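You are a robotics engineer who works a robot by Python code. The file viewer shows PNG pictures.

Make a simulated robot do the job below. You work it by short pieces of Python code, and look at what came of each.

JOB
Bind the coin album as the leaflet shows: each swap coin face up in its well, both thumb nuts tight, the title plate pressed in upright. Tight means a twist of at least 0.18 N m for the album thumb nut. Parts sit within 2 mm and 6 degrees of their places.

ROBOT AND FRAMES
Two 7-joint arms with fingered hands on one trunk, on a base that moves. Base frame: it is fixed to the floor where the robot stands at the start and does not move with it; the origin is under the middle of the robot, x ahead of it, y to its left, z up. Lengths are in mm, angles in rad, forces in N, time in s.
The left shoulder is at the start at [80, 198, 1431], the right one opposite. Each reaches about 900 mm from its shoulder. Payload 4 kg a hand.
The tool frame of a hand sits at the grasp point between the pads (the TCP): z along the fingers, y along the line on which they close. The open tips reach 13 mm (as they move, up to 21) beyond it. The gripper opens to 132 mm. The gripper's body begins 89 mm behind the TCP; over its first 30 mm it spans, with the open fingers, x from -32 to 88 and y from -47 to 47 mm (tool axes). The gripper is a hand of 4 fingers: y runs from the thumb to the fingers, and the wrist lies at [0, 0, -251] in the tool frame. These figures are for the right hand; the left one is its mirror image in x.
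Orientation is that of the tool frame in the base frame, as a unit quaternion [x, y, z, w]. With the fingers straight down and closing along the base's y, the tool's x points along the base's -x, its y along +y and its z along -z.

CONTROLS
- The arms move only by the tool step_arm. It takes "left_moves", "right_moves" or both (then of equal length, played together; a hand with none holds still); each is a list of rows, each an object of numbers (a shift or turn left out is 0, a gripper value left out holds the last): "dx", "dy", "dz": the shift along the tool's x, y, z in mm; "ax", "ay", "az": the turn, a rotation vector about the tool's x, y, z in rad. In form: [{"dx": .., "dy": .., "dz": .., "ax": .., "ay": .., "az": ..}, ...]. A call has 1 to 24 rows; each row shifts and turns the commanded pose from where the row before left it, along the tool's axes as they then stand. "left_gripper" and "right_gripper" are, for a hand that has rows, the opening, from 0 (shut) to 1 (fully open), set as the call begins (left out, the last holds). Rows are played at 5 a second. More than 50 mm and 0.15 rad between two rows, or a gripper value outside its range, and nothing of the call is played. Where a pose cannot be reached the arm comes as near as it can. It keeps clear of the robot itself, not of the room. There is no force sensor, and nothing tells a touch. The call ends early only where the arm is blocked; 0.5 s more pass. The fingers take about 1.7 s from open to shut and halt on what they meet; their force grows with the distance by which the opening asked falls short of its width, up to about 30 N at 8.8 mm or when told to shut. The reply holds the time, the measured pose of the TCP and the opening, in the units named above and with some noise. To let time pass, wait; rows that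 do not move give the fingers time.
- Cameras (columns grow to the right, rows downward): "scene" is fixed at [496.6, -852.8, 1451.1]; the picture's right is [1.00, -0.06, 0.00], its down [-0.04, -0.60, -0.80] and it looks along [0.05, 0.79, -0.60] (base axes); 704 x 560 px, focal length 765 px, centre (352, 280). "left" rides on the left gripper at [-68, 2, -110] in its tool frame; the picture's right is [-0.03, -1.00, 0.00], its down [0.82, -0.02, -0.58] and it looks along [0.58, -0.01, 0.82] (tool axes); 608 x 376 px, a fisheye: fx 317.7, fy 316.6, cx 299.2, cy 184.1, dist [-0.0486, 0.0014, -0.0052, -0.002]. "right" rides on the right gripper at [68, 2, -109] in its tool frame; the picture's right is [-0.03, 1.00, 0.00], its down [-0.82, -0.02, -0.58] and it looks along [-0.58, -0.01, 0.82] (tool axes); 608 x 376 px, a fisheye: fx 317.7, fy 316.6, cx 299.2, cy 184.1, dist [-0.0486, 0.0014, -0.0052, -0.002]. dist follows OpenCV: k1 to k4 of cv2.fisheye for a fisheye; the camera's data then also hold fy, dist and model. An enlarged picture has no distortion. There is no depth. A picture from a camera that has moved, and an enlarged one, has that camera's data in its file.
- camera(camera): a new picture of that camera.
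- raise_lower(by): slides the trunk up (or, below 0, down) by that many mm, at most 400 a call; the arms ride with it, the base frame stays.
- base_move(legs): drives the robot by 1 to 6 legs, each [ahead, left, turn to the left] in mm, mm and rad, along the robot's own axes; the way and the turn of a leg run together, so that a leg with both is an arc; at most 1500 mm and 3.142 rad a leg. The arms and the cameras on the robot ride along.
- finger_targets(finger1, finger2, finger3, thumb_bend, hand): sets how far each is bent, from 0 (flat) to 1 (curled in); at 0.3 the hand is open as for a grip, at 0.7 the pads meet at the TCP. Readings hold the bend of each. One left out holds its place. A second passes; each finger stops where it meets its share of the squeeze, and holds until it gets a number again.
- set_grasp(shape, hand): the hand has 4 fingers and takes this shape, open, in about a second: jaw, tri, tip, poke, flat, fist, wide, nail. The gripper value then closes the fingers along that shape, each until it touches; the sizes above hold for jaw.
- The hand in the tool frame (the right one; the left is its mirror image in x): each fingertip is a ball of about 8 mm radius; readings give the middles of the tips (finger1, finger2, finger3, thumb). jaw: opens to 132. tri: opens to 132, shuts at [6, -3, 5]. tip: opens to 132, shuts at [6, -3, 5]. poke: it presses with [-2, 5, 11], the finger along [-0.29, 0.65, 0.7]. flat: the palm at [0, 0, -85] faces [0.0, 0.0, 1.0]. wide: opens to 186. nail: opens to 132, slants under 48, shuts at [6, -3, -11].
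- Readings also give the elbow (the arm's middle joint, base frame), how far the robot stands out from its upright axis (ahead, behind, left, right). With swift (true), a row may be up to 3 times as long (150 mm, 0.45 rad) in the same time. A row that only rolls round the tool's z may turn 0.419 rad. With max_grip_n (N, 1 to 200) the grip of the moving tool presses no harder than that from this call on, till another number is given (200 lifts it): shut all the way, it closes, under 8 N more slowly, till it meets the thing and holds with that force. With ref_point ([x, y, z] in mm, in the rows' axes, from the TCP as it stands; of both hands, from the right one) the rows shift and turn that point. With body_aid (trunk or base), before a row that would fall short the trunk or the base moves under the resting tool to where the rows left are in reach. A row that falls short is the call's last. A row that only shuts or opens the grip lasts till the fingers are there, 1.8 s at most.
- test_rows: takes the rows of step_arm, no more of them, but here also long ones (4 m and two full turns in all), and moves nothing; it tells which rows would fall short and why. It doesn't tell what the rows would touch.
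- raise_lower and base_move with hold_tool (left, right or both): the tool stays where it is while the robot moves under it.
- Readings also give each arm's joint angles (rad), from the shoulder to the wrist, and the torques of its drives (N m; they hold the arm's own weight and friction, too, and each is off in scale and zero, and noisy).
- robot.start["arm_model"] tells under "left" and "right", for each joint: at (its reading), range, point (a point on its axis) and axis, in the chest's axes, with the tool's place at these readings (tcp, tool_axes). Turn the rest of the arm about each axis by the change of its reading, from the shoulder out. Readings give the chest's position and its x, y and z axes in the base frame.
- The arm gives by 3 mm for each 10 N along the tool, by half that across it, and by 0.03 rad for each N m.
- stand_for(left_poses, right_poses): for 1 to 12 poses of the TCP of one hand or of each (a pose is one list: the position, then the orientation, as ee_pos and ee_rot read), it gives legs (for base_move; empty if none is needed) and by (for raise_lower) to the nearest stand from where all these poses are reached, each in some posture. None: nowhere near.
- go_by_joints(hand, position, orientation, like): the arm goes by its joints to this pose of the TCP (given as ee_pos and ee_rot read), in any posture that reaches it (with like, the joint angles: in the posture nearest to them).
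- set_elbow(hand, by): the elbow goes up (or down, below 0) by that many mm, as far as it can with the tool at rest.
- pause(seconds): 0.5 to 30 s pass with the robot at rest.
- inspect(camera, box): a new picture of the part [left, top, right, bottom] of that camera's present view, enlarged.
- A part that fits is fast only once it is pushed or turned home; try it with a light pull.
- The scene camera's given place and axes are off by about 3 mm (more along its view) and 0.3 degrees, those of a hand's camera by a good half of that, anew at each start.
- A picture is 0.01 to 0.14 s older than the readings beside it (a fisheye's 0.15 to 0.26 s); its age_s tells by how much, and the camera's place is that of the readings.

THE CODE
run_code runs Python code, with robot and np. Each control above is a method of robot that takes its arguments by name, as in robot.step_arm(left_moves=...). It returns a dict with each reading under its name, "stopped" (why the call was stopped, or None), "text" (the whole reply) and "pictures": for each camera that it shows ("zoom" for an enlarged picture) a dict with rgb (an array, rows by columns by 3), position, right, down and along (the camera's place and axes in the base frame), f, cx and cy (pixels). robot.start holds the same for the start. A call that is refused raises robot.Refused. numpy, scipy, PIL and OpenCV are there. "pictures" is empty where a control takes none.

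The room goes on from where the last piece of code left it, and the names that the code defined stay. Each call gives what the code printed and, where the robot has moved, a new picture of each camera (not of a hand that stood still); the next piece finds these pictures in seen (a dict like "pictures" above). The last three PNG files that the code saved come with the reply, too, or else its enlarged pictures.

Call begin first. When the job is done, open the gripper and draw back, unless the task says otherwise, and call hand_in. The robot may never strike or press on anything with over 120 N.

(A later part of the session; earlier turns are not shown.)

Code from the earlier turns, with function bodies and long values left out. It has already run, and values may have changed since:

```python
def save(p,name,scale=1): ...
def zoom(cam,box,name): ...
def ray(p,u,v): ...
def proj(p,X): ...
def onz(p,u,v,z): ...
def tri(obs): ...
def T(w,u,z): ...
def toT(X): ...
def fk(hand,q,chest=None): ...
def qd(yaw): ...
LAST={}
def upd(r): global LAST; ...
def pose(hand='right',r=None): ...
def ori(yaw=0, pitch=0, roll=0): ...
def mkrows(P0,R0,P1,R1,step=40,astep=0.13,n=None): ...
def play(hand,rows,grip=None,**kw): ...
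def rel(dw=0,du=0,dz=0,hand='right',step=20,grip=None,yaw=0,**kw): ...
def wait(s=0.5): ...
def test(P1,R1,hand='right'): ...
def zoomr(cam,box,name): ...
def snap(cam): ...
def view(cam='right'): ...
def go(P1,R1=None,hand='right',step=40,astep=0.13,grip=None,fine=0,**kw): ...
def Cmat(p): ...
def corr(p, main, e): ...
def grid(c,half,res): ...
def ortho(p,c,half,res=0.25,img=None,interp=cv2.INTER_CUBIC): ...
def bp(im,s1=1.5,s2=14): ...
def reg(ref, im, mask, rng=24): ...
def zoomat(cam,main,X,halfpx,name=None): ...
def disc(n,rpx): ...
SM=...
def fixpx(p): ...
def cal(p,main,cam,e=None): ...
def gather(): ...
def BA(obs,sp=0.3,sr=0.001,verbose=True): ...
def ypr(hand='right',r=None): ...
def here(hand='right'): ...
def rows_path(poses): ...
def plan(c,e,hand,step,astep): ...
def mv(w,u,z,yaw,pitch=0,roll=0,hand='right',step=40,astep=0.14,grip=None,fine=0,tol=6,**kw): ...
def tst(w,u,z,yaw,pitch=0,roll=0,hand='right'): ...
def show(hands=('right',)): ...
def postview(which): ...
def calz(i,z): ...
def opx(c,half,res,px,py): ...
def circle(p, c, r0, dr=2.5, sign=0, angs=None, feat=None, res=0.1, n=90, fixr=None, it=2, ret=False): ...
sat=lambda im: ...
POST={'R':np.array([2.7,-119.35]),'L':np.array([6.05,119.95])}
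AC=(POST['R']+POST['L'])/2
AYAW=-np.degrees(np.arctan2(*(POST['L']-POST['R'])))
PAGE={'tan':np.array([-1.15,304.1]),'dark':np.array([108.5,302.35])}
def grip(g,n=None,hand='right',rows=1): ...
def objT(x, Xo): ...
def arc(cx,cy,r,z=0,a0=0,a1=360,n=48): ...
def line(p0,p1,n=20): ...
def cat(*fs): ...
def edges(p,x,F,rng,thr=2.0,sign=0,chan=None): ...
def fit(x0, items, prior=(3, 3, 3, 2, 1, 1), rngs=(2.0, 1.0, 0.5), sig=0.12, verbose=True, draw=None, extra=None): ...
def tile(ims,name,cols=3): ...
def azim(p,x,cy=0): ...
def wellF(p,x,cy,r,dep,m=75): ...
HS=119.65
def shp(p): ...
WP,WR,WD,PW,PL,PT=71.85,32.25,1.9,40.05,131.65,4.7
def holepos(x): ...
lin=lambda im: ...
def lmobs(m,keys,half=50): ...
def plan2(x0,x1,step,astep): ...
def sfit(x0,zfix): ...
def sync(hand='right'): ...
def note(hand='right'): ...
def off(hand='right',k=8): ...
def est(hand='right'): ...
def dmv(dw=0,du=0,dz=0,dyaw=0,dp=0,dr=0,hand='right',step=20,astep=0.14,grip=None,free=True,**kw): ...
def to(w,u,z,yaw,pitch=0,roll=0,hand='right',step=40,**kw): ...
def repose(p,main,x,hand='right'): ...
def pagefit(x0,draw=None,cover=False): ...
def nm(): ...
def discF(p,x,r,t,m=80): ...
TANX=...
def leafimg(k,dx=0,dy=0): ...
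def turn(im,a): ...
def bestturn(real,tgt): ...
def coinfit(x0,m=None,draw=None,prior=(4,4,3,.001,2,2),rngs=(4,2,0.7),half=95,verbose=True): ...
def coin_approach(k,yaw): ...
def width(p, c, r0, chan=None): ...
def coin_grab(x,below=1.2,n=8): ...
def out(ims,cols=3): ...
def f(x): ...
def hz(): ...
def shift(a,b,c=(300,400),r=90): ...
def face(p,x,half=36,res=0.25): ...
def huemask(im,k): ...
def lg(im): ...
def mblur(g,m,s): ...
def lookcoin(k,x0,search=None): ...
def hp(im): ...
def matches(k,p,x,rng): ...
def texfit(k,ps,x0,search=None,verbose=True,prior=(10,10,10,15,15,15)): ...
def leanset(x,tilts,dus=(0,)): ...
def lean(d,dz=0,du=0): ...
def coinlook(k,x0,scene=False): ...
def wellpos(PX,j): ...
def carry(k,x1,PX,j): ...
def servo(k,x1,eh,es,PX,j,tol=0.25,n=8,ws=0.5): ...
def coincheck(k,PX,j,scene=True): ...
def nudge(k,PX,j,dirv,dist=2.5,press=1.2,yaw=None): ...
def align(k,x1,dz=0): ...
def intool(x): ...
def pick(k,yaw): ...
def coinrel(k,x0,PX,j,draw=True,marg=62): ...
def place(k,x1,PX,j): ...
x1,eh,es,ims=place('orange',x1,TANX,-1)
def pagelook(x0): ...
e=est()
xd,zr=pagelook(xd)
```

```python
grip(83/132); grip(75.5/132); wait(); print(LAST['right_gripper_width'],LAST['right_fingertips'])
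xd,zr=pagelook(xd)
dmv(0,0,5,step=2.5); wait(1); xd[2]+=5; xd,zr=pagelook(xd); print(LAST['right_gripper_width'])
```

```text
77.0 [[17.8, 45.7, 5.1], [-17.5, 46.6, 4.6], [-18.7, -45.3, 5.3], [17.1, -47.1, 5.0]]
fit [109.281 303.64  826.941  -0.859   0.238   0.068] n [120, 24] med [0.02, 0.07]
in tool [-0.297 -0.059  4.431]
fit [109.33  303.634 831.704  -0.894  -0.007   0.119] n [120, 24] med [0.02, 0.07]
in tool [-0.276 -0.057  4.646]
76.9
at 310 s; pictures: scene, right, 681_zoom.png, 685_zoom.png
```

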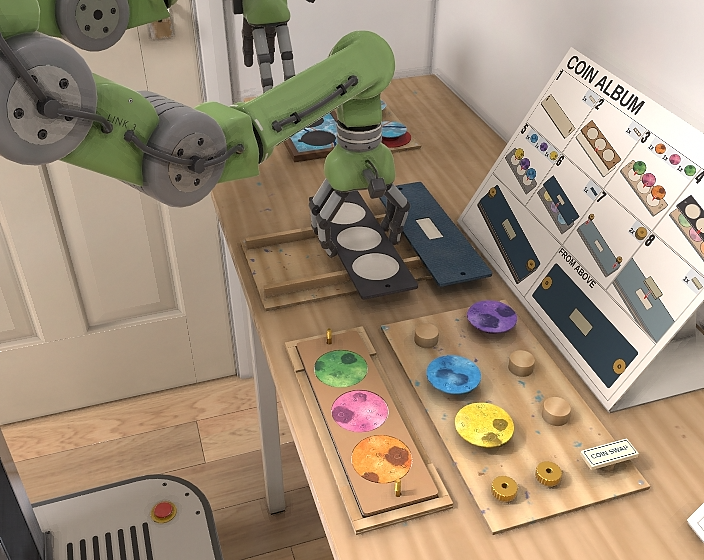

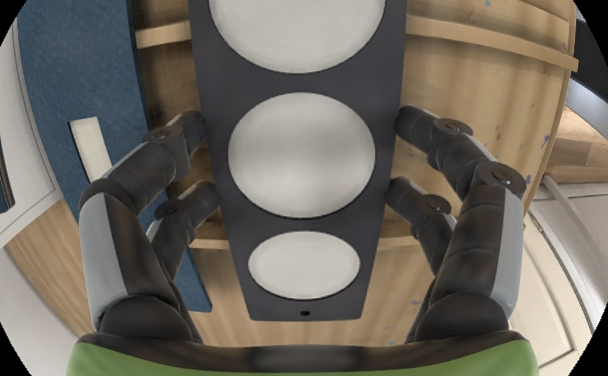

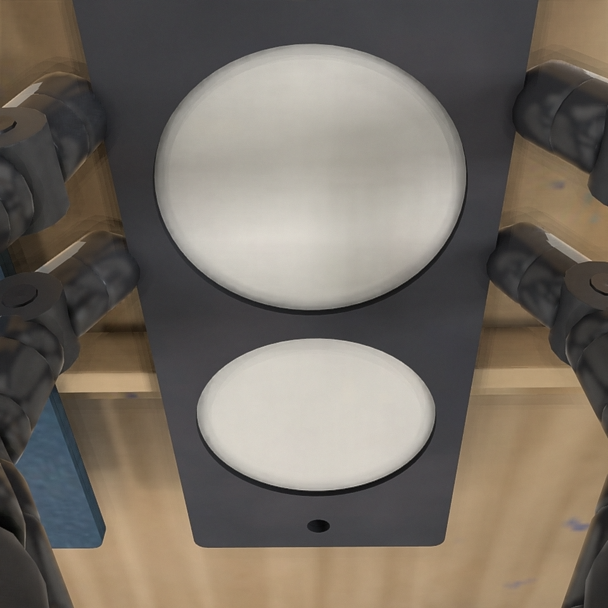

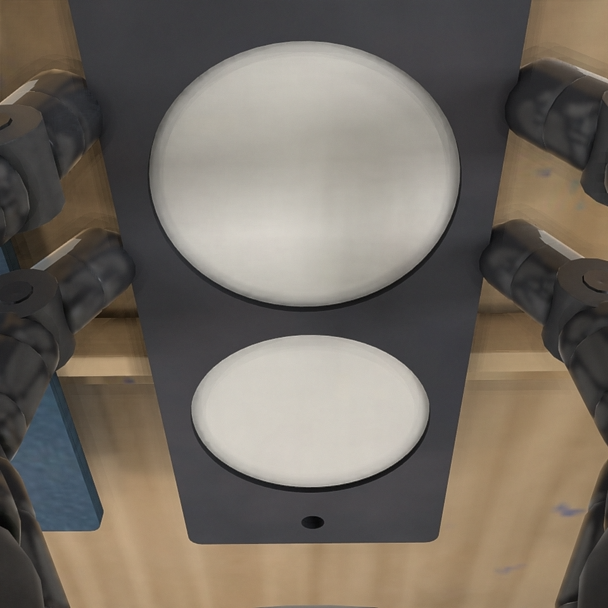

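```python
wait(2); xd,zr=pagelook(xd); d0=intool(xd)
assert d0[2]<5.0
dmv(0,0,30,step=8)
to(AC[0],AC[1],866,90+AYAW,step=20); wait()
to(AC[0],AC[1]+d0[0],852,90+AYAW,step=7); wait()
xr,xs=pagefit([AC[0],AC[1],852-4.6,AYAW,0,0]); print(intool(xr)); show()
out([zoomat('scene',SM,T(*POST['R'],838),45)])
```

```text
fit [109.33  303.634 831.704  -0.893  -0.01    0.119] n [120, 24] med [0.02, 0.07]
in tool [-0.277 -0.056  4.646]
fit [  4.568   0.228 847.135  -0.786   0.213   0.092] n [120, 24] med [0.02, 0.08]
fit [  4.619   1.436 847.135  -0.805   0.213   0.092] n [90, 64] med [0.03, 0.09]
hand R err [ 0.225 -0.061] z 846.94  L err [ 0.161 -0.084] z 847.33
scene R err [0.236 1.148] z 846.94  L err [0.251 1.124] z 847.33
[-0.226 -0.083  4.683]
right T [  4.882   0.469 851.9  ] ypr [89.169  0.161  0.02 ] w 76.8 q [ 0.154 -0.482  0.808  1.473  2.328  2.257 -0.948] tq [ 0.94  5.11 10.4   7.01 -0.07 -0.04 -0.33]
at 320 s; pictures: scene, right, o038.png
```

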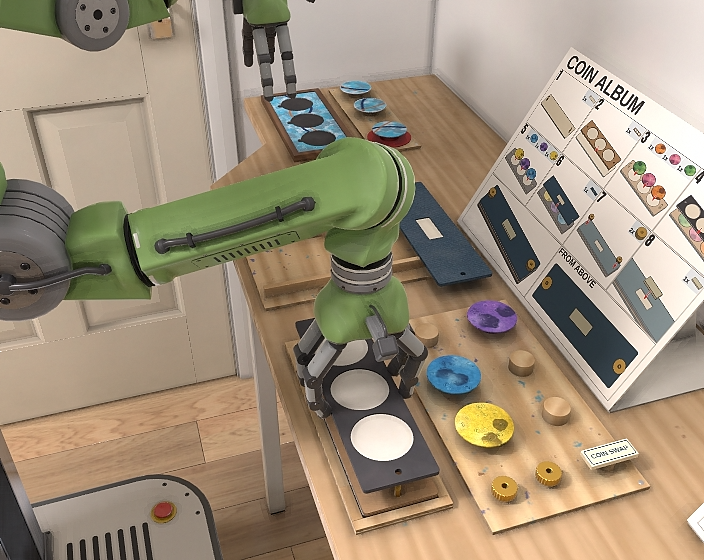

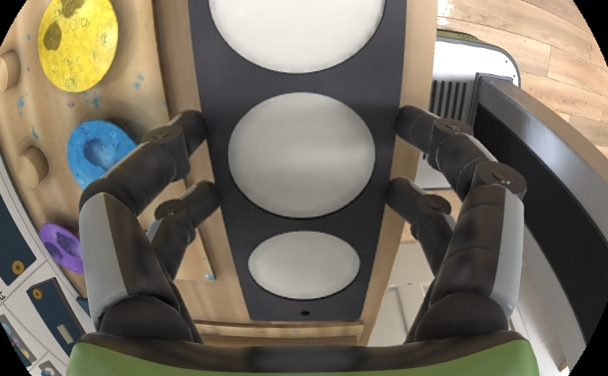

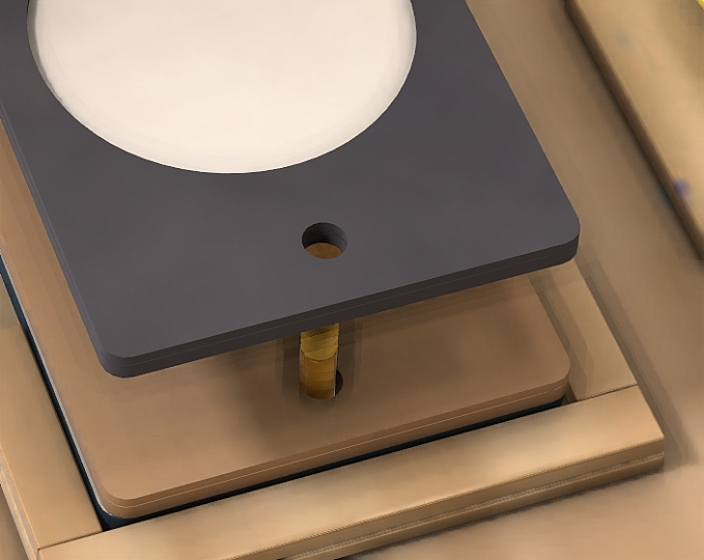

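```python
dmv(-0.1,-0.9,-5.8,step=3); wait()
xr,xs=pagefit([AC[0],AC[1],841.3,AYAW,0,0])
```

```text
fit [  4.613  -0.577 841.364  -0.8     0.193   0.082] n [120, 24] med [0.02, 0.07]
fit [  4.631   0.38  841.364  -0.826   0.193   0.082] n [90, 64] med [0.03, 0.1]
hand R err [ 0.241 -0.865] z 841.19  L err [ 0.235 -0.888] z 841.54
scene R err [0.206 0.093] z 841.19  L err [0.305 0.068] z 841.54
at 321 s; pictures: scene, right, 703_zoom.png, 704_zoom.png
```

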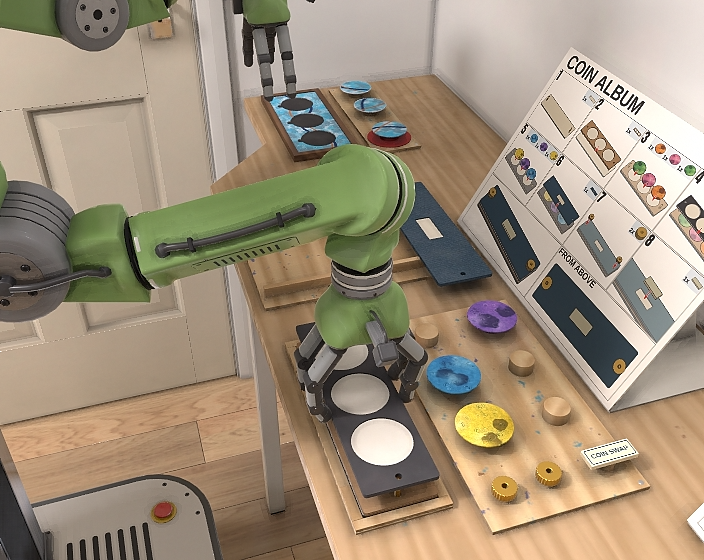

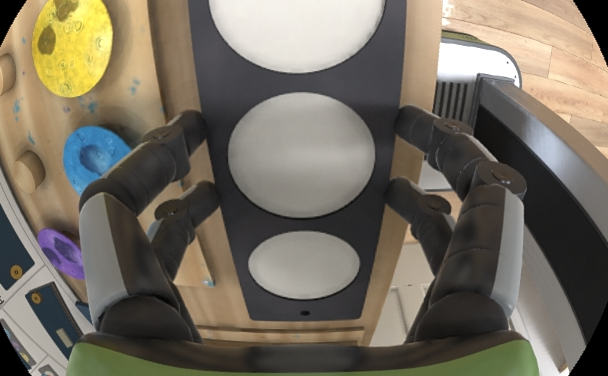

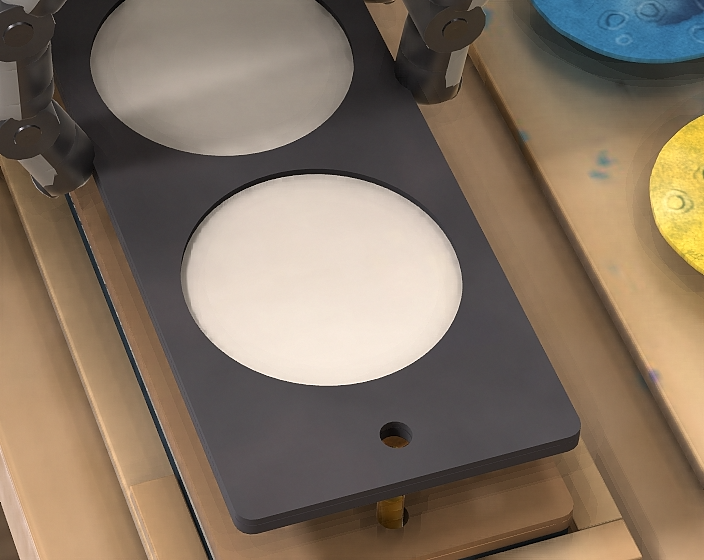

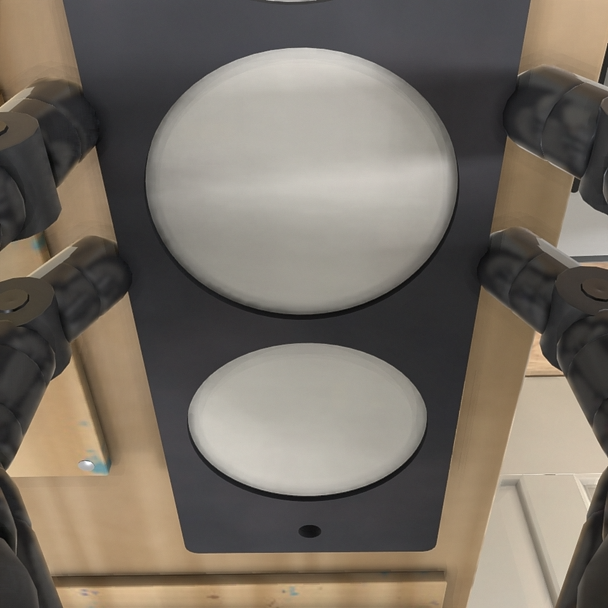

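```python
dmv(0,0,-8,step=1.5); wait(); show()
m=snap('right'); z1=zoomat('scene',SM,T(*POST['R'],835),45); z2=zoomat('right',m,T(*POST['L'],835),40)
out([z1,z2])
```

```text
right T [  5.471  -0.825 839.5  ] ypr [89.169  0.161  0.02 ] w 76.8 q [ 0.155 -0.464  0.768  1.463  2.361  2.203 -0.918] tq [ 0.93  4.8  10.55  6.56 -0.08 -0.04 -0.3 ]
at 323 s; pictures: scene, right, o039.png
```

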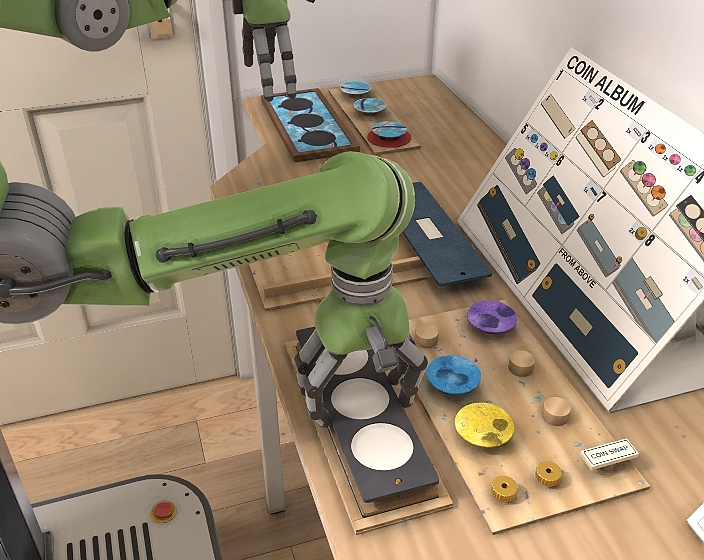

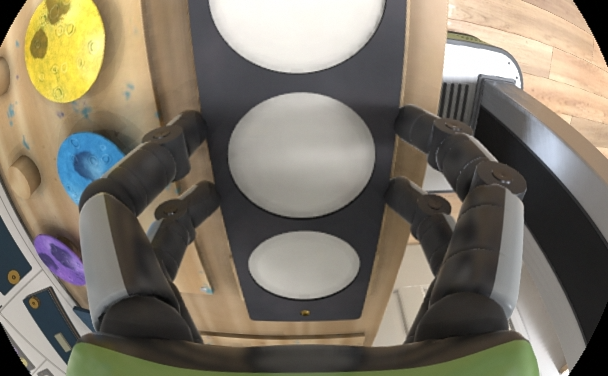

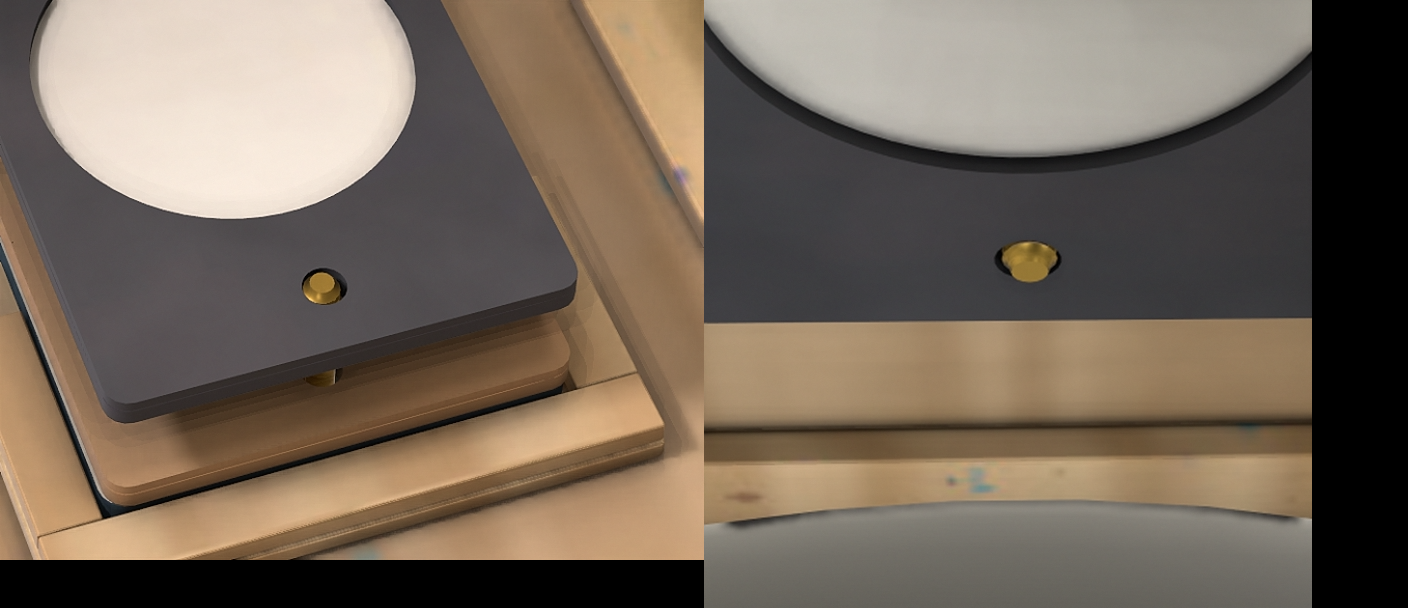

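```python
dmv(0,0,-14.8,step=2); wait(); show()
grip(93/132); dmv(0,0,15,step=5); dmv(0,0,35); wait()
xr,xs=pagefit([4.4,0.3,818.3,-0.8,0,0])
to(110,120,900,60); wait()
zz=cal(zoomat('scene',SM,T(4,0,818),90),SM,'scene'); x0=np.array([4.4,0.3,818.2,-0.8,0,0])
DARKX=fit(x0,[(zz,cat(*[wellF(zz,x0,k*WP,WR,WD) for k in (-1,0,1)]),dict(chan=lin,sign=-1))],prior=(5,5,0.001,1,0.001,0.001))
out([zoomat('scene',SM,T(*POST['R'],820),45),zoomat('scene',SM,T(*POST['L'],820),45)])
```

```text
right T [  5.13   -0.942 823.9  ] ypr [89.169  0.161  0.02 ] w 76.8 q [ 0.157 -0.445  0.724  1.449  2.398  2.143 -0.881] tq [ 0.98  4.83 10.11  6.78 -0.08 -0.08 -0.31]
fit [  4.469  -0.304 818.767  -0.87   -0.092   0.047] n [120, 21] med [0.02, 0.16]
fit [  4.565   0.247 818.767  -0.878  -0.092   0.047] n [91, 61] med [0.03, 0.17]
hand R err [-0.047 -0.59 ] z 818.67  L err [ 0.235 -0.618] z 818.87
scene R err [ 0.032 -0.039] z 818.67  L err [ 0.349 -0.067] z 818.87
fit [  4.655   0.75  818.2    -0.793  -0.      0.   ] n [180] med [0.03]
at 331 s; pictures: scene, right, o040.png
```

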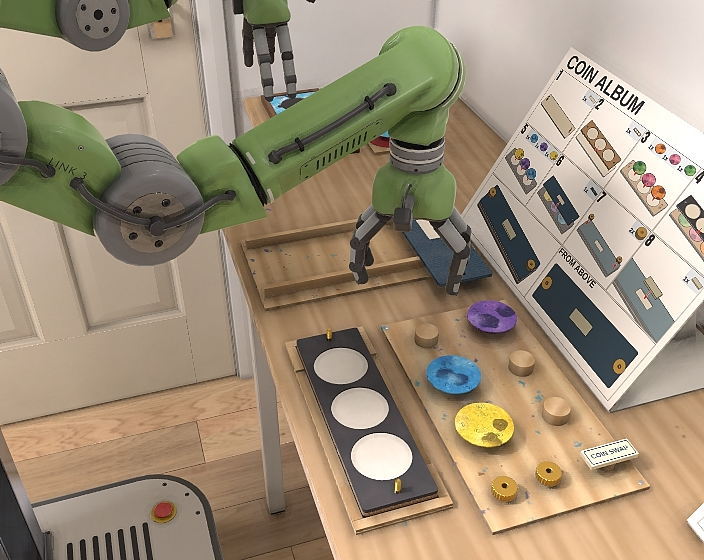

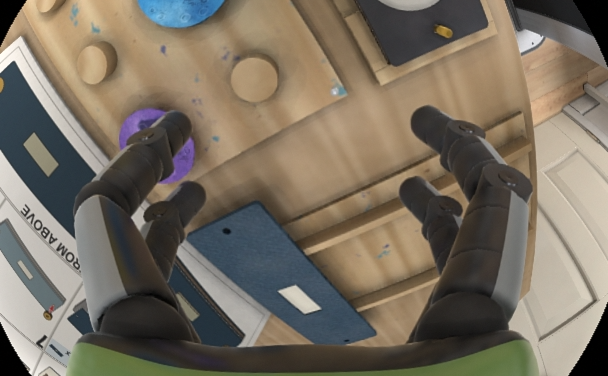

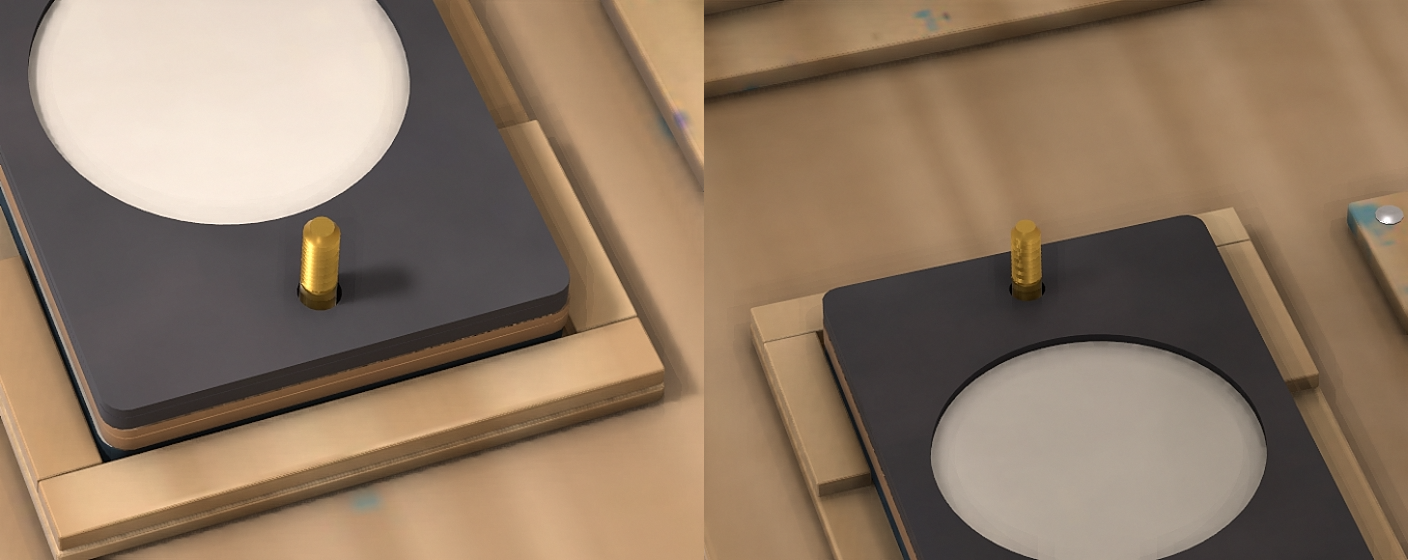

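```python
x0=np.array([4.4,0.3,818.5,-0.8,0,0])
DARKX=fit(x0,[(zz,cat(*[wellF(zz,x0,k*WP,WR,WD) for k in (-1,0,1)]),dict(chan=lin,sign=-1))],prior=(5,5,0.001,1,0.001,0.001))
x1,ok,ims=pick('yellow',-55)
if ok:
    x1,eh,es,ims=place('yellow',x1,DARKX,1)
out(ims); show()
```

```text
fit [  4.56    0.483 818.5    -0.791  -0.      0.   ] n [180] med [0.02]
coin tex [123.476 -70.26  823.439   0.006   0.505  -0.112] edge [123.433 -70.322 823.269  -0.09    0.08 ] in tool [-0.193  0.244 23.009] w 63.0
coin tex [123.675 -71.036 823.379  -0.029   0.427  -0.102] edge [123.652 -71.088 823.255   0.023   0.024] in tool [ 0.066 -0.123  3.768] w 63.0
coin tex [123.684 -70.77  823.377  -0.039   0.394  -0.124] edge [123.67  -70.89  823.139  -0.11   -0.064] in tool [0.218 0.005 3.885] w 53.4
[[18.5, 34.4, 5.9], [-18.0, 34.7, 4.8], [-17.9, -35.2, 5.4], [19.5, -35.0, 4.7]]
coin tex [123.403 -70.955 827.254  -0.13    0.398  -0.102] edge [123.386 -71.027 827.124  -0.11    0.091] in tool [ 0.311 -0.135  3.854] w 53.4
held ok True
coin [  5.695  72.434 835.992 -30.794   0.146   0.215] well [ 6.742 71.752] n 60 177 | hand err [-1.047  0.682] scene err [-1.17  -0.399] tool z 3.63 est z 839.62
coin [  6.215  72.554 831.428 -30.749   0.234   0.18 ] well [ 5.413 71.98 ] n 60 177 | hand err [0.803 0.574] scene err [0.81  0.485] tool z 3.62 est z 835.05
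coin [  5.698  71.962 831.239 -30.711   0.238  -0.044] well [ 5.709 71.987] n 60 177 | hand err [-0.011 -0.025] scene err [0.134 0.256] tool z 3.87 est z 835.11
right T [  6.086  70.794 836.   ] ypr [-85.516   0.28   -0.199] w 53.4 q [-0.07  -0.216  0.284  1.785  2.267  2.354  2.262] tq [ 0.78  5.76  8.7   6.52  0.01  0.03 -0.31]
at 352 s; pictures: scene, right, o041.png
```

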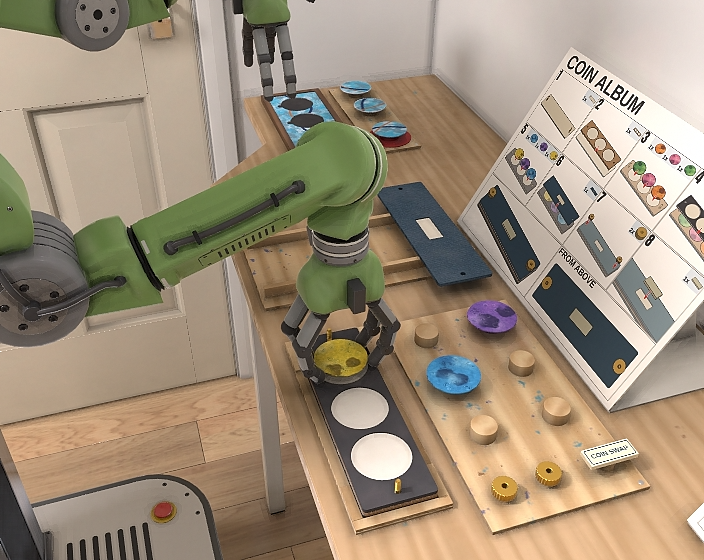

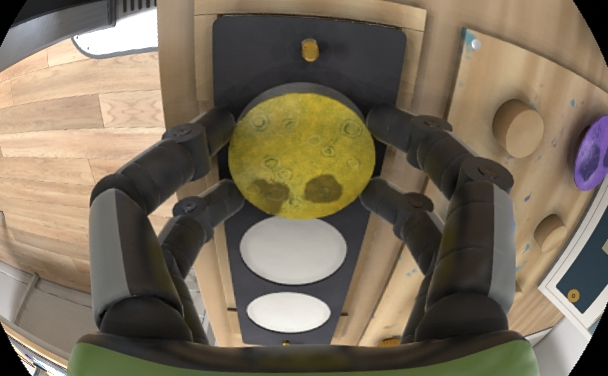

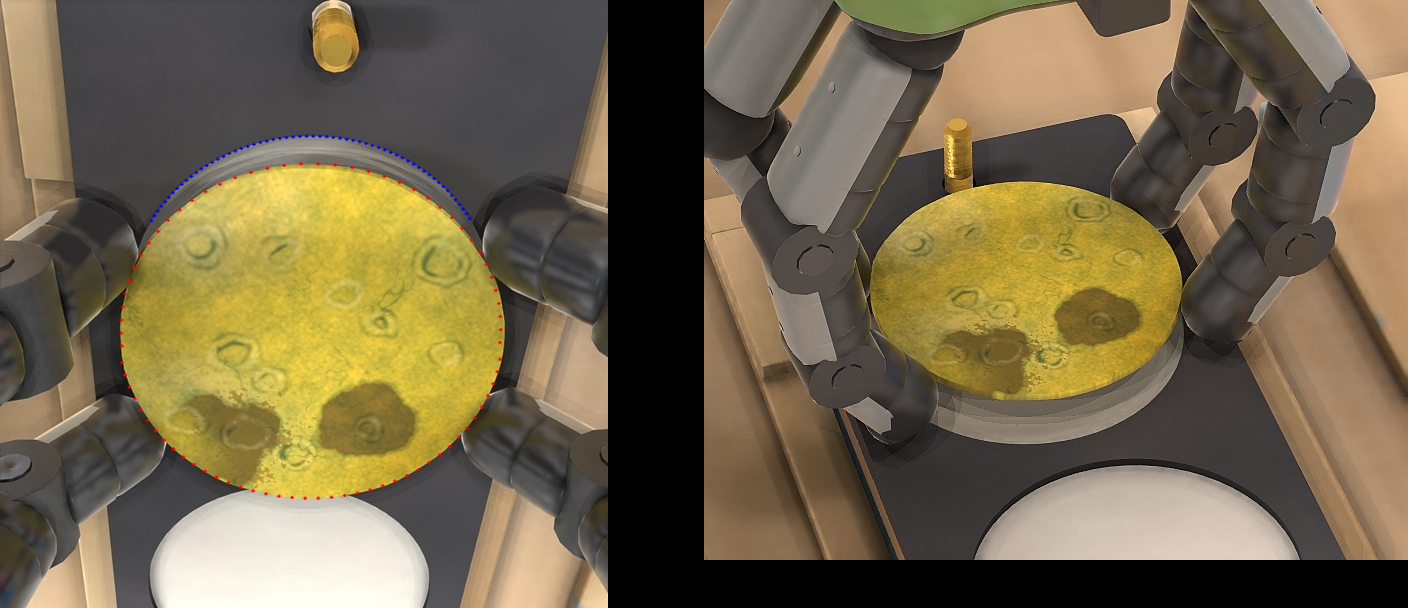

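```python
grip(68/132); wait(); dmv(0,0,10,step=4); wait(); out(coincheck('yellow',DARKX,1))
```

```text
hand [ 0.171 -0.062 -0.221  0.267  0.062 -0.145] scene (if seated) [-0.233 -0.032  0.264]
at 354 s; pictures: scene, right, o042.png
```

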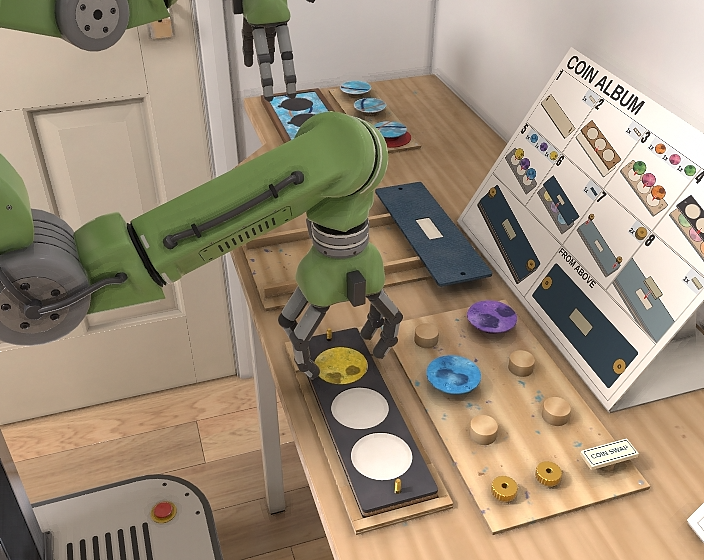

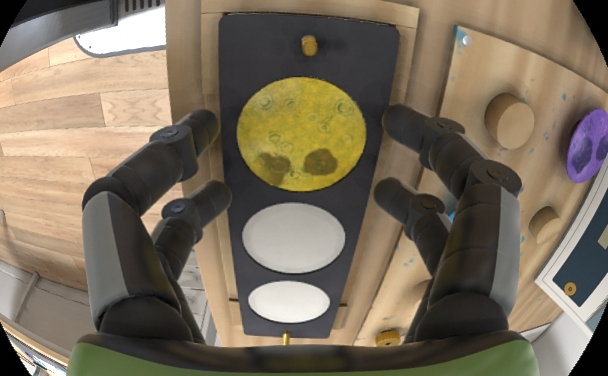

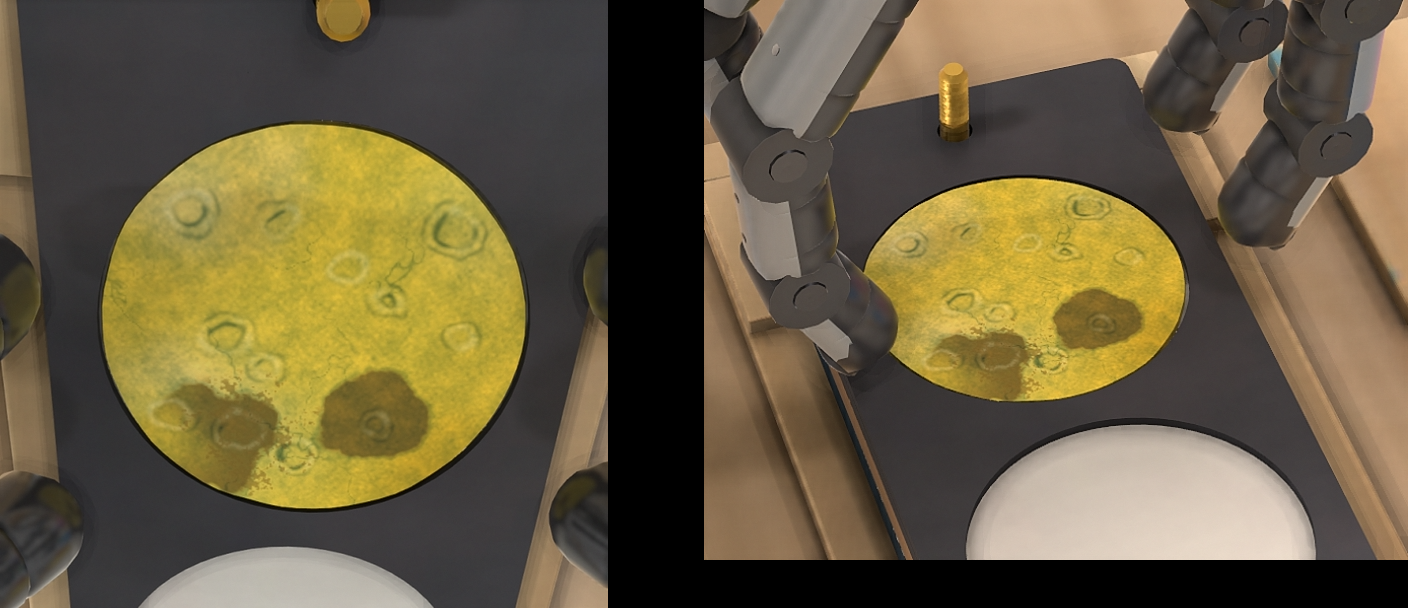

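```python
x1,ok,ims=pick('purple',12)
if ok:
    x1,eh,es,ims=place('purple',x1,DARKX,0)
out(ims); show()
```

```text
coin tex [215.157  92.802 823.646  -0.032   0.097   0.226] edge [215.084  92.591 823.217   0.173   0.329] in tool [ 0.423  0.663 22.716] w 63.5
coin tex [216.137  91.918 824.408  -0.014   0.068   0.228] edge [216.14   91.721 823.901   0.005   0.312] in tool [-0.073 -1.162  3.243] w 63.5
coin tex [215.859  91.978 824.26    0.014   0.064   0.159] edge [215.851  91.786 823.763   0.018   0.258] in tool [ 0.8   -0.348  3.745] w 63.5
coin tex [215.906  92.924 824.666   0.957  -0.242   1.512] edge [215.909  92.768 824.142  -0.342   1.556] in tool [0.537 0.6   3.364] w 52.8
[[18.3, 35.2, 6.2], [-17.8, 35.0, 4.5], [-17.5, -34.9, 4.9], [19.0, -33.8, 5.2]]
coin tex [215.943  93.096 828.265   1.006   0.058   1.702] edge [215.952  92.929 827.74   -0.017   1.766] in tool [0.475 0.546 3.495] w 52.8
held ok True
coin [  4.355   0.476 836.201 -97.298   0.115   2.25 ] well [4.712 1.046] n 60 176 | hand err [-0.358 -0.57 ] scene err [-0.227 -0.921] tool z 3.4 est z 839.6
coin [  4.638   0.948 831.532 -97.282   0.122   2.085] well [4.004 1.386] n 60 176 | hand err [ 0.634 -0.438] scene err [ 0.765 -0.455] tool z 3.38 est z 834.91
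coin [  4.38    1.084 831.376 -97.255   0.057   2.098] well [3.94  0.869] n 60 176 | hand err [0.44  0.215] scene err [ 0.487 -0.191] tool z 3.42 est z 834.8
coin [  4.234   0.899 831.294 -97.223   0.029   2.23 ] well [3.829 0.698] n 60 176 | hand err [0.405 0.201] scene err [ 0.517 -0.112] tool z 3.41 est z 834.71
coin [  4.266   0.683 831.453 -97.182  -0.008   2.212] well [4.738 1.18 ] n 60 176 | hand err [-0.472 -0.497] scene err [-0.403 -0.943] tool z 3.44 est z 834.89
coin [  4.714   1.108 831.433 -97.149  -0.034   2.249] well [5.313 0.337] n 60 176 | hand err [-0.598  0.771] scene err [-0.537  0.345] tool z 3.42 est z 834.85
coin [  5.057   0.674 831.343 -97.12   -0.056   2.309] well [ 5.674 -0.052] n 60 176 | hand err [-0.617  0.726] scene err [-0.5    0.404] tool z 3.41 est z 834.75
coin [  5.745   0.399 831.266 -97.09   -0.07    2.357] well [5.793 0.27 ] n 60 176 | hand err [-0.048  0.129] scene err [-0.101 -0.647] tool z 3.4 est z 834.66
right T [  4.362  -0.325 834.   ] ypr [-85.996  -0.373   0.267] w 52.8 q [ 0.152 -0.236  0.314  1.766  2.279  2.323  2.065] tq [ 0.8   5.4   8.8   6.57  0.02  0.   -0.3 ]
at 382 s; pictures: scene, right, o043.png
```

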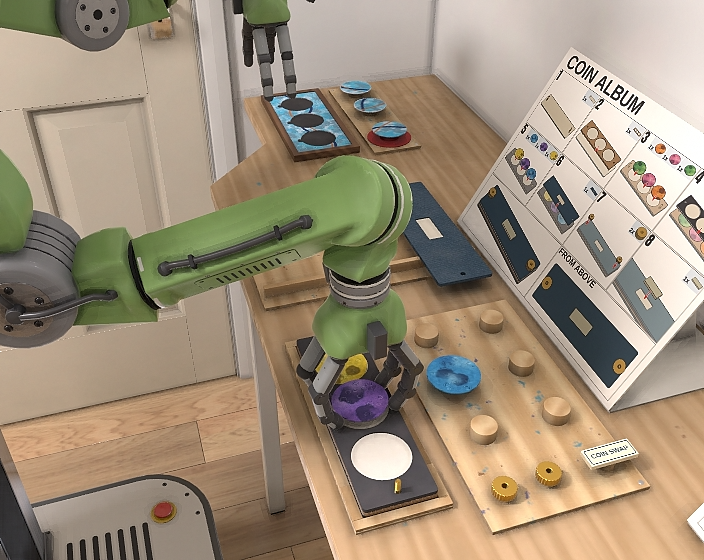

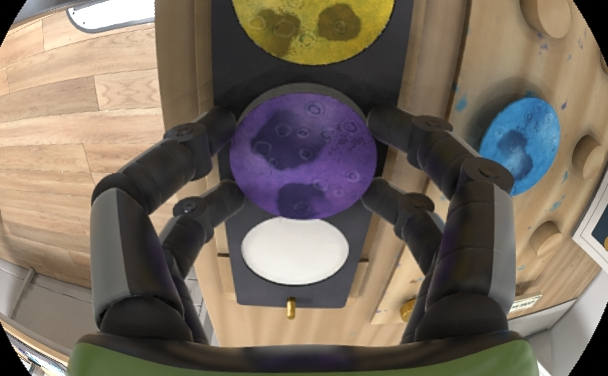

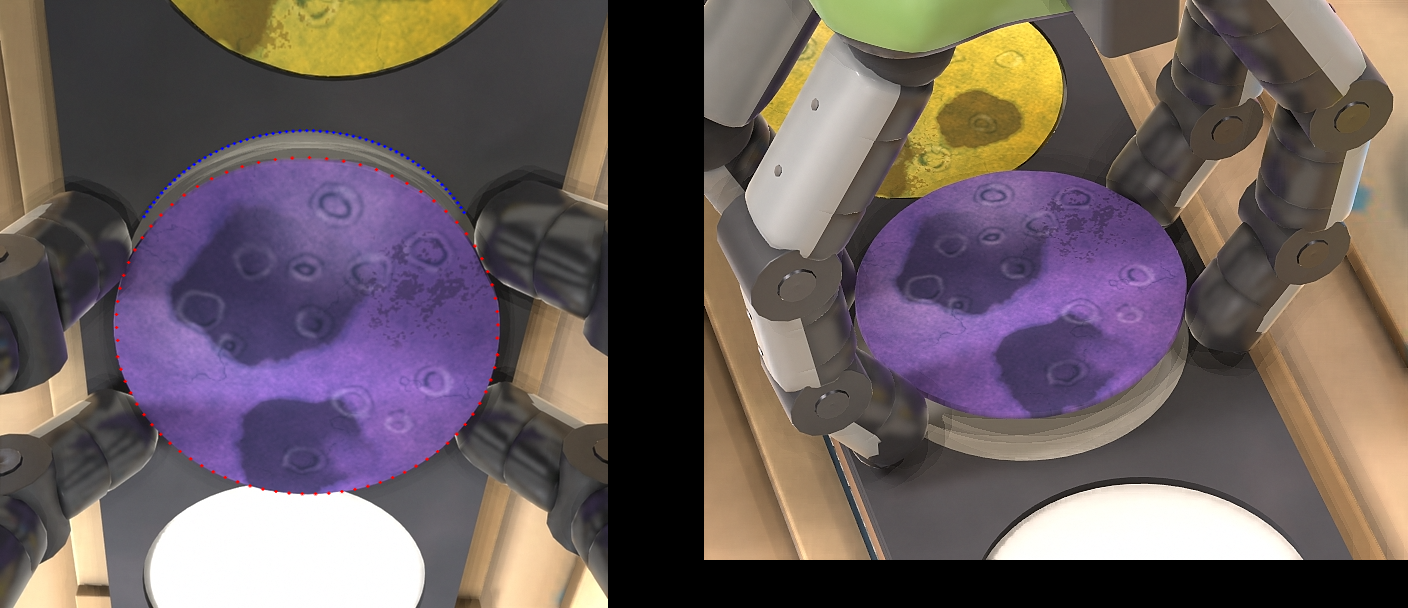

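```python
grip(68/132); wait(); dmv(0,0,10,step=4); wait(); out(coincheck('purple',DARKX,0))
```

```text
hand [ 1.17  -0.351  0.54   0.362  0.008  0.02 ] scene (if seated) [ 0.045 -0.48   0.346]
at 384 s; pictures: scene, right, o044.png
```

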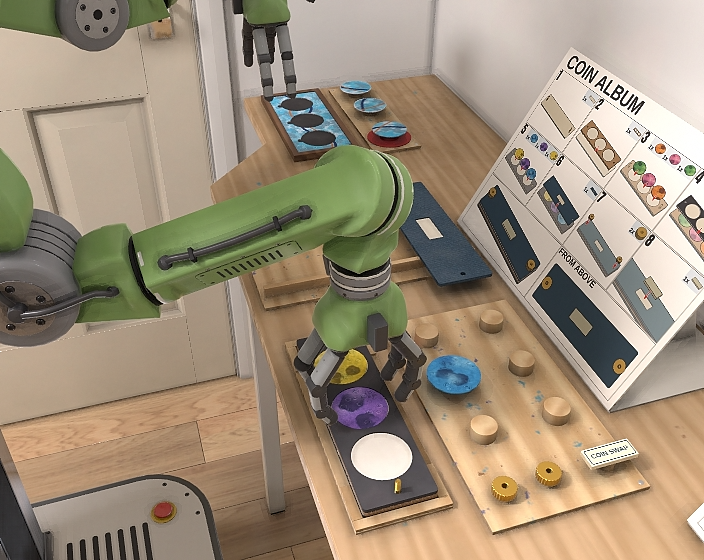

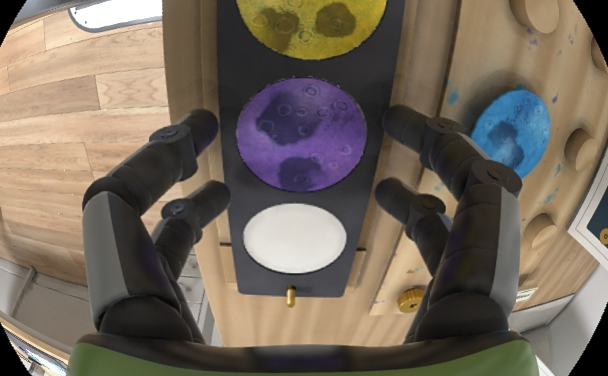

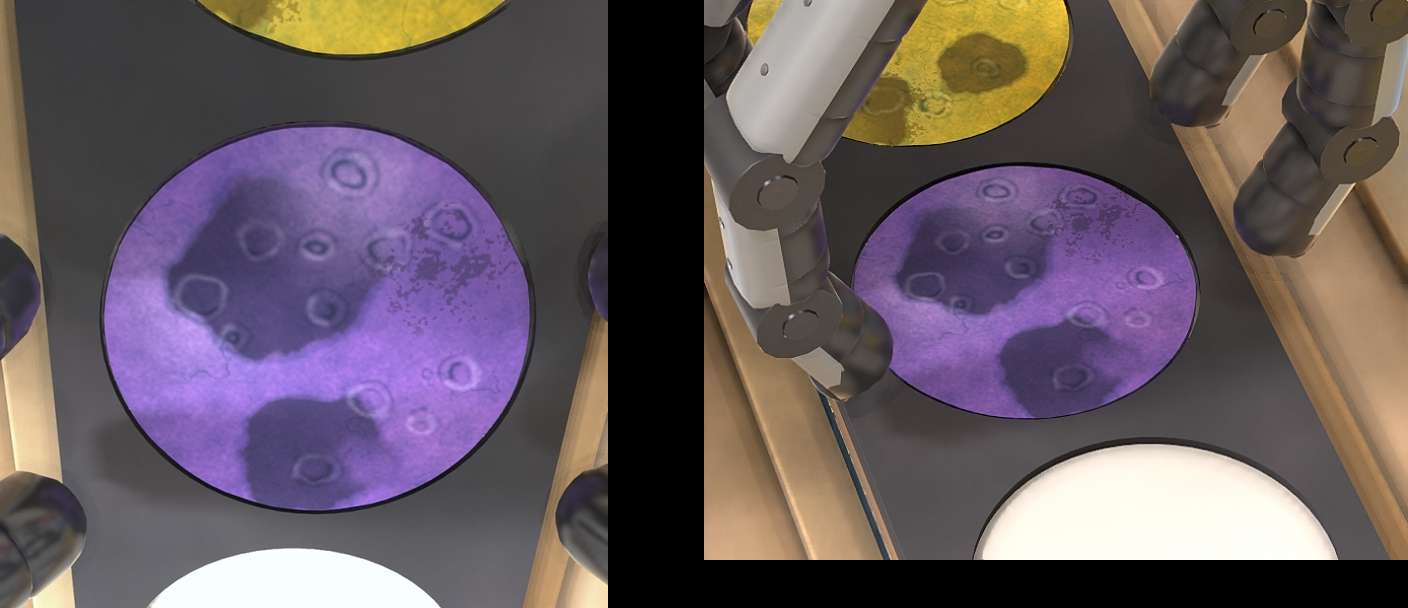

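```python
x1,ok,ims=pick('blue',80)
if ok:
    x1,eh,es,ims=place('blue',x1,DARKX,-1)
out(ims); show()
```

```text
coin tex [124.967  11.506 823.957   0.416  -0.338   0.443] edge [124.912  11.449 823.919  -0.48    0.117] in tool [ 0.352 -0.644 22.164] w 63.4
coin tex [124.94   11.605 823.447   0.334  -0.291   0.405] edge [124.953  11.692 823.121  -0.391   0.453] in tool [ 0.418 -0.189  4.264] w 63.4
coin tex [125.05   11.661 823.154   0.28   -0.254   0.359] edge [125.09   11.728 822.832  -0.25    0.469] in tool [ 0.439 -0.235  4.173] w 63.4
coin tex [124.363  11.435 823.44    0.198  -0.226   0.315] edge [124.361  11.487 823.157  -0.342   0.366] in tool [0.924 0.714 3.564] w 63.4
coin tex [124.078  11.507 823.6     0.138  -0.194   0.281] edge [124.078  11.603 823.248  -0.322   0.375] in tool [0.835 0.663 3.639] w 63.4
coin tex [124.701  11.734 823.827   0.702  -0.74    0.228] edge [124.714  11.805 823.531  -0.797   0.319] in tool [0.524 0.074 3.354] w 54.0
[[18.0, 34.7, 4.9], [-17.7, 35.0, 4.4], [-17.7, -34.9, 5.1], [18.9, -33.9, 4.8]]
coin tex [124.503  11.669 827.78    0.635  -0.716   0.186] edge [124.517  11.699 827.556  -0.708   0.191] in tool [0.581 0.08  3.236] w 54.0
held ok True
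coin [   3.551  -71.273  836.638 -163.818   -0.897    0.357] well [  4.589 -71.846] n 57 175 | hand err [-1.037  0.573] scene err [-0.967  0.551] tool z 3.16 est z 839.8
coin [   4.264  -71.651  831.62  -163.785   -1.035    0.361] well [  4.966 -71.546] n 57 175 | hand err [-0.701 -0.105] scene err [-0.814 -0.734] tool z 3.19 est z 834.81
coin [   4.757  -71.529  831.545 -163.776   -1.212    0.398] well [  4.496 -71.472] n 58 175 | hand err [ 0.261 -0.058] scene err [ 0.231 -0.115] tool z 3.23 est z 834.78
coin [   4.468  -71.513  831.512 -163.753   -1.259    0.355] well [  4.293 -72.033] n 57 175 | hand err [0.176 0.52 ] scene err [ 0.021 -0.028] tool z 3.2 est z 834.71
coin [   4.512  -71.638  831.446 -163.746   -1.232    0.364] well [  4.579 -71.772] n 58 175 | hand err [-0.066  0.135] scene err [-0.133 -0.039] tool z 3.21 est z 834.66
right T [  4.031 -72.433 834.6  ] ypr [-84.69   -0.037  -0.253] w 54.0 q [ 0.372 -0.187  0.344  1.682  2.278  2.332  1.819] tq [ 0.85  6.42  9.33  6.73  0.    0.01 -0.26]
at 415 s; pictures: scene, right, o045.png
```

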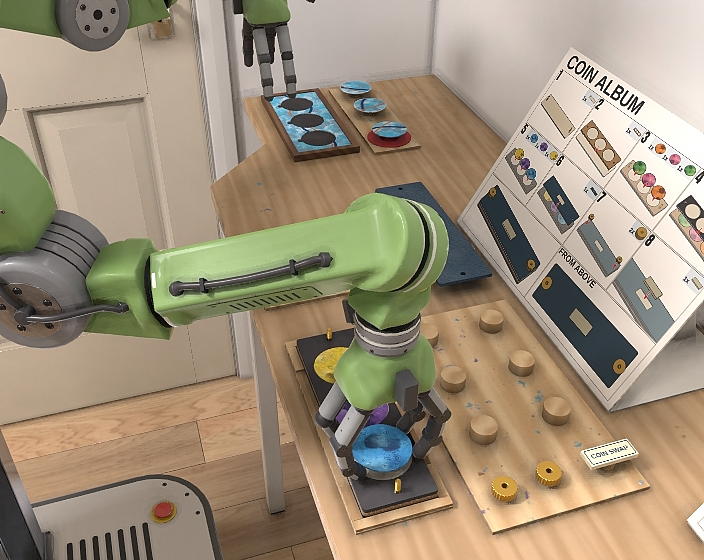

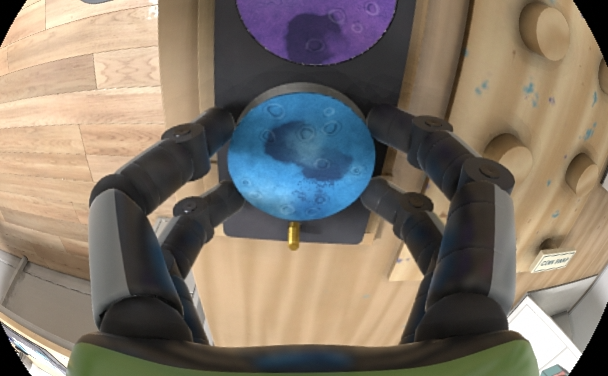

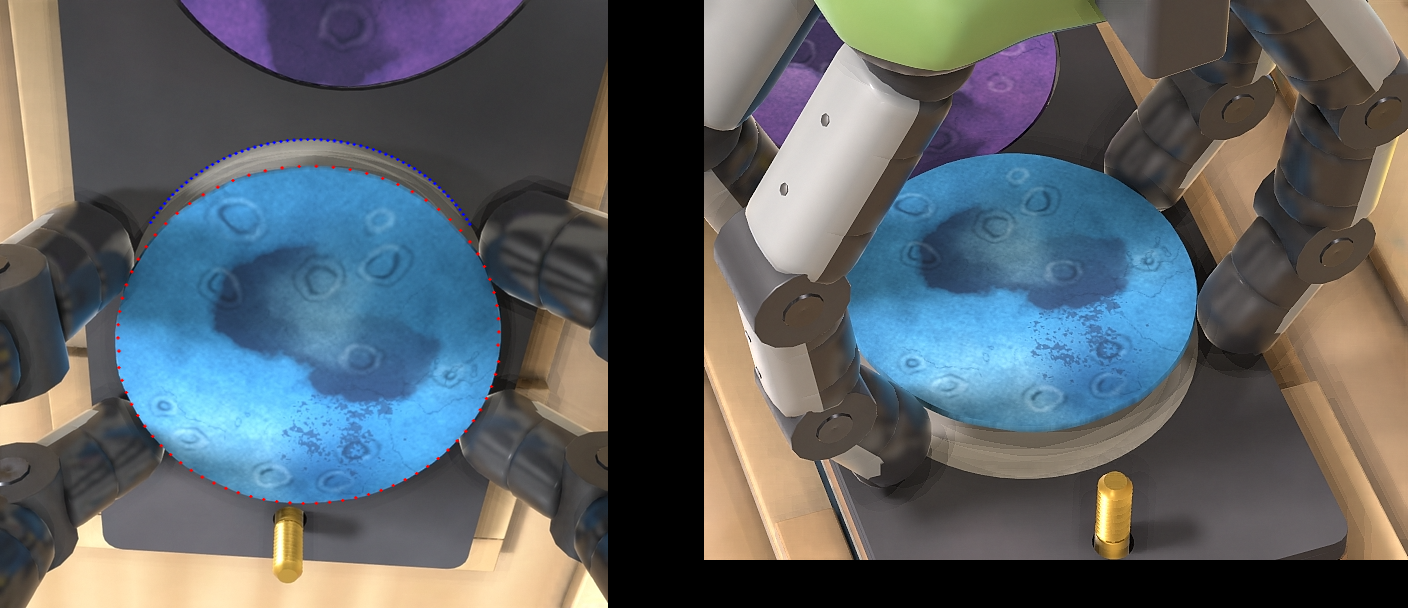

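```python
grip(68/132); wait(); dmv(0,0,10,step=4); wait(); ims=coincheck('blue',DARKX,-1)
dmv(0,0,40,step=15); to(90,170,890,0,grip=93/132); wait()
out(ims+[zoomat('scene',SM,T(4,0,818),85)])
tst(218,301,870,89)
```

```text
hand [ 1.362 -0.87   0.008 -0.296 -0.047  0.144] scene (if seated) [ 0.036 -0.379 -0.311]
every row is in reach
at 422 s; pictures: scene, right
```

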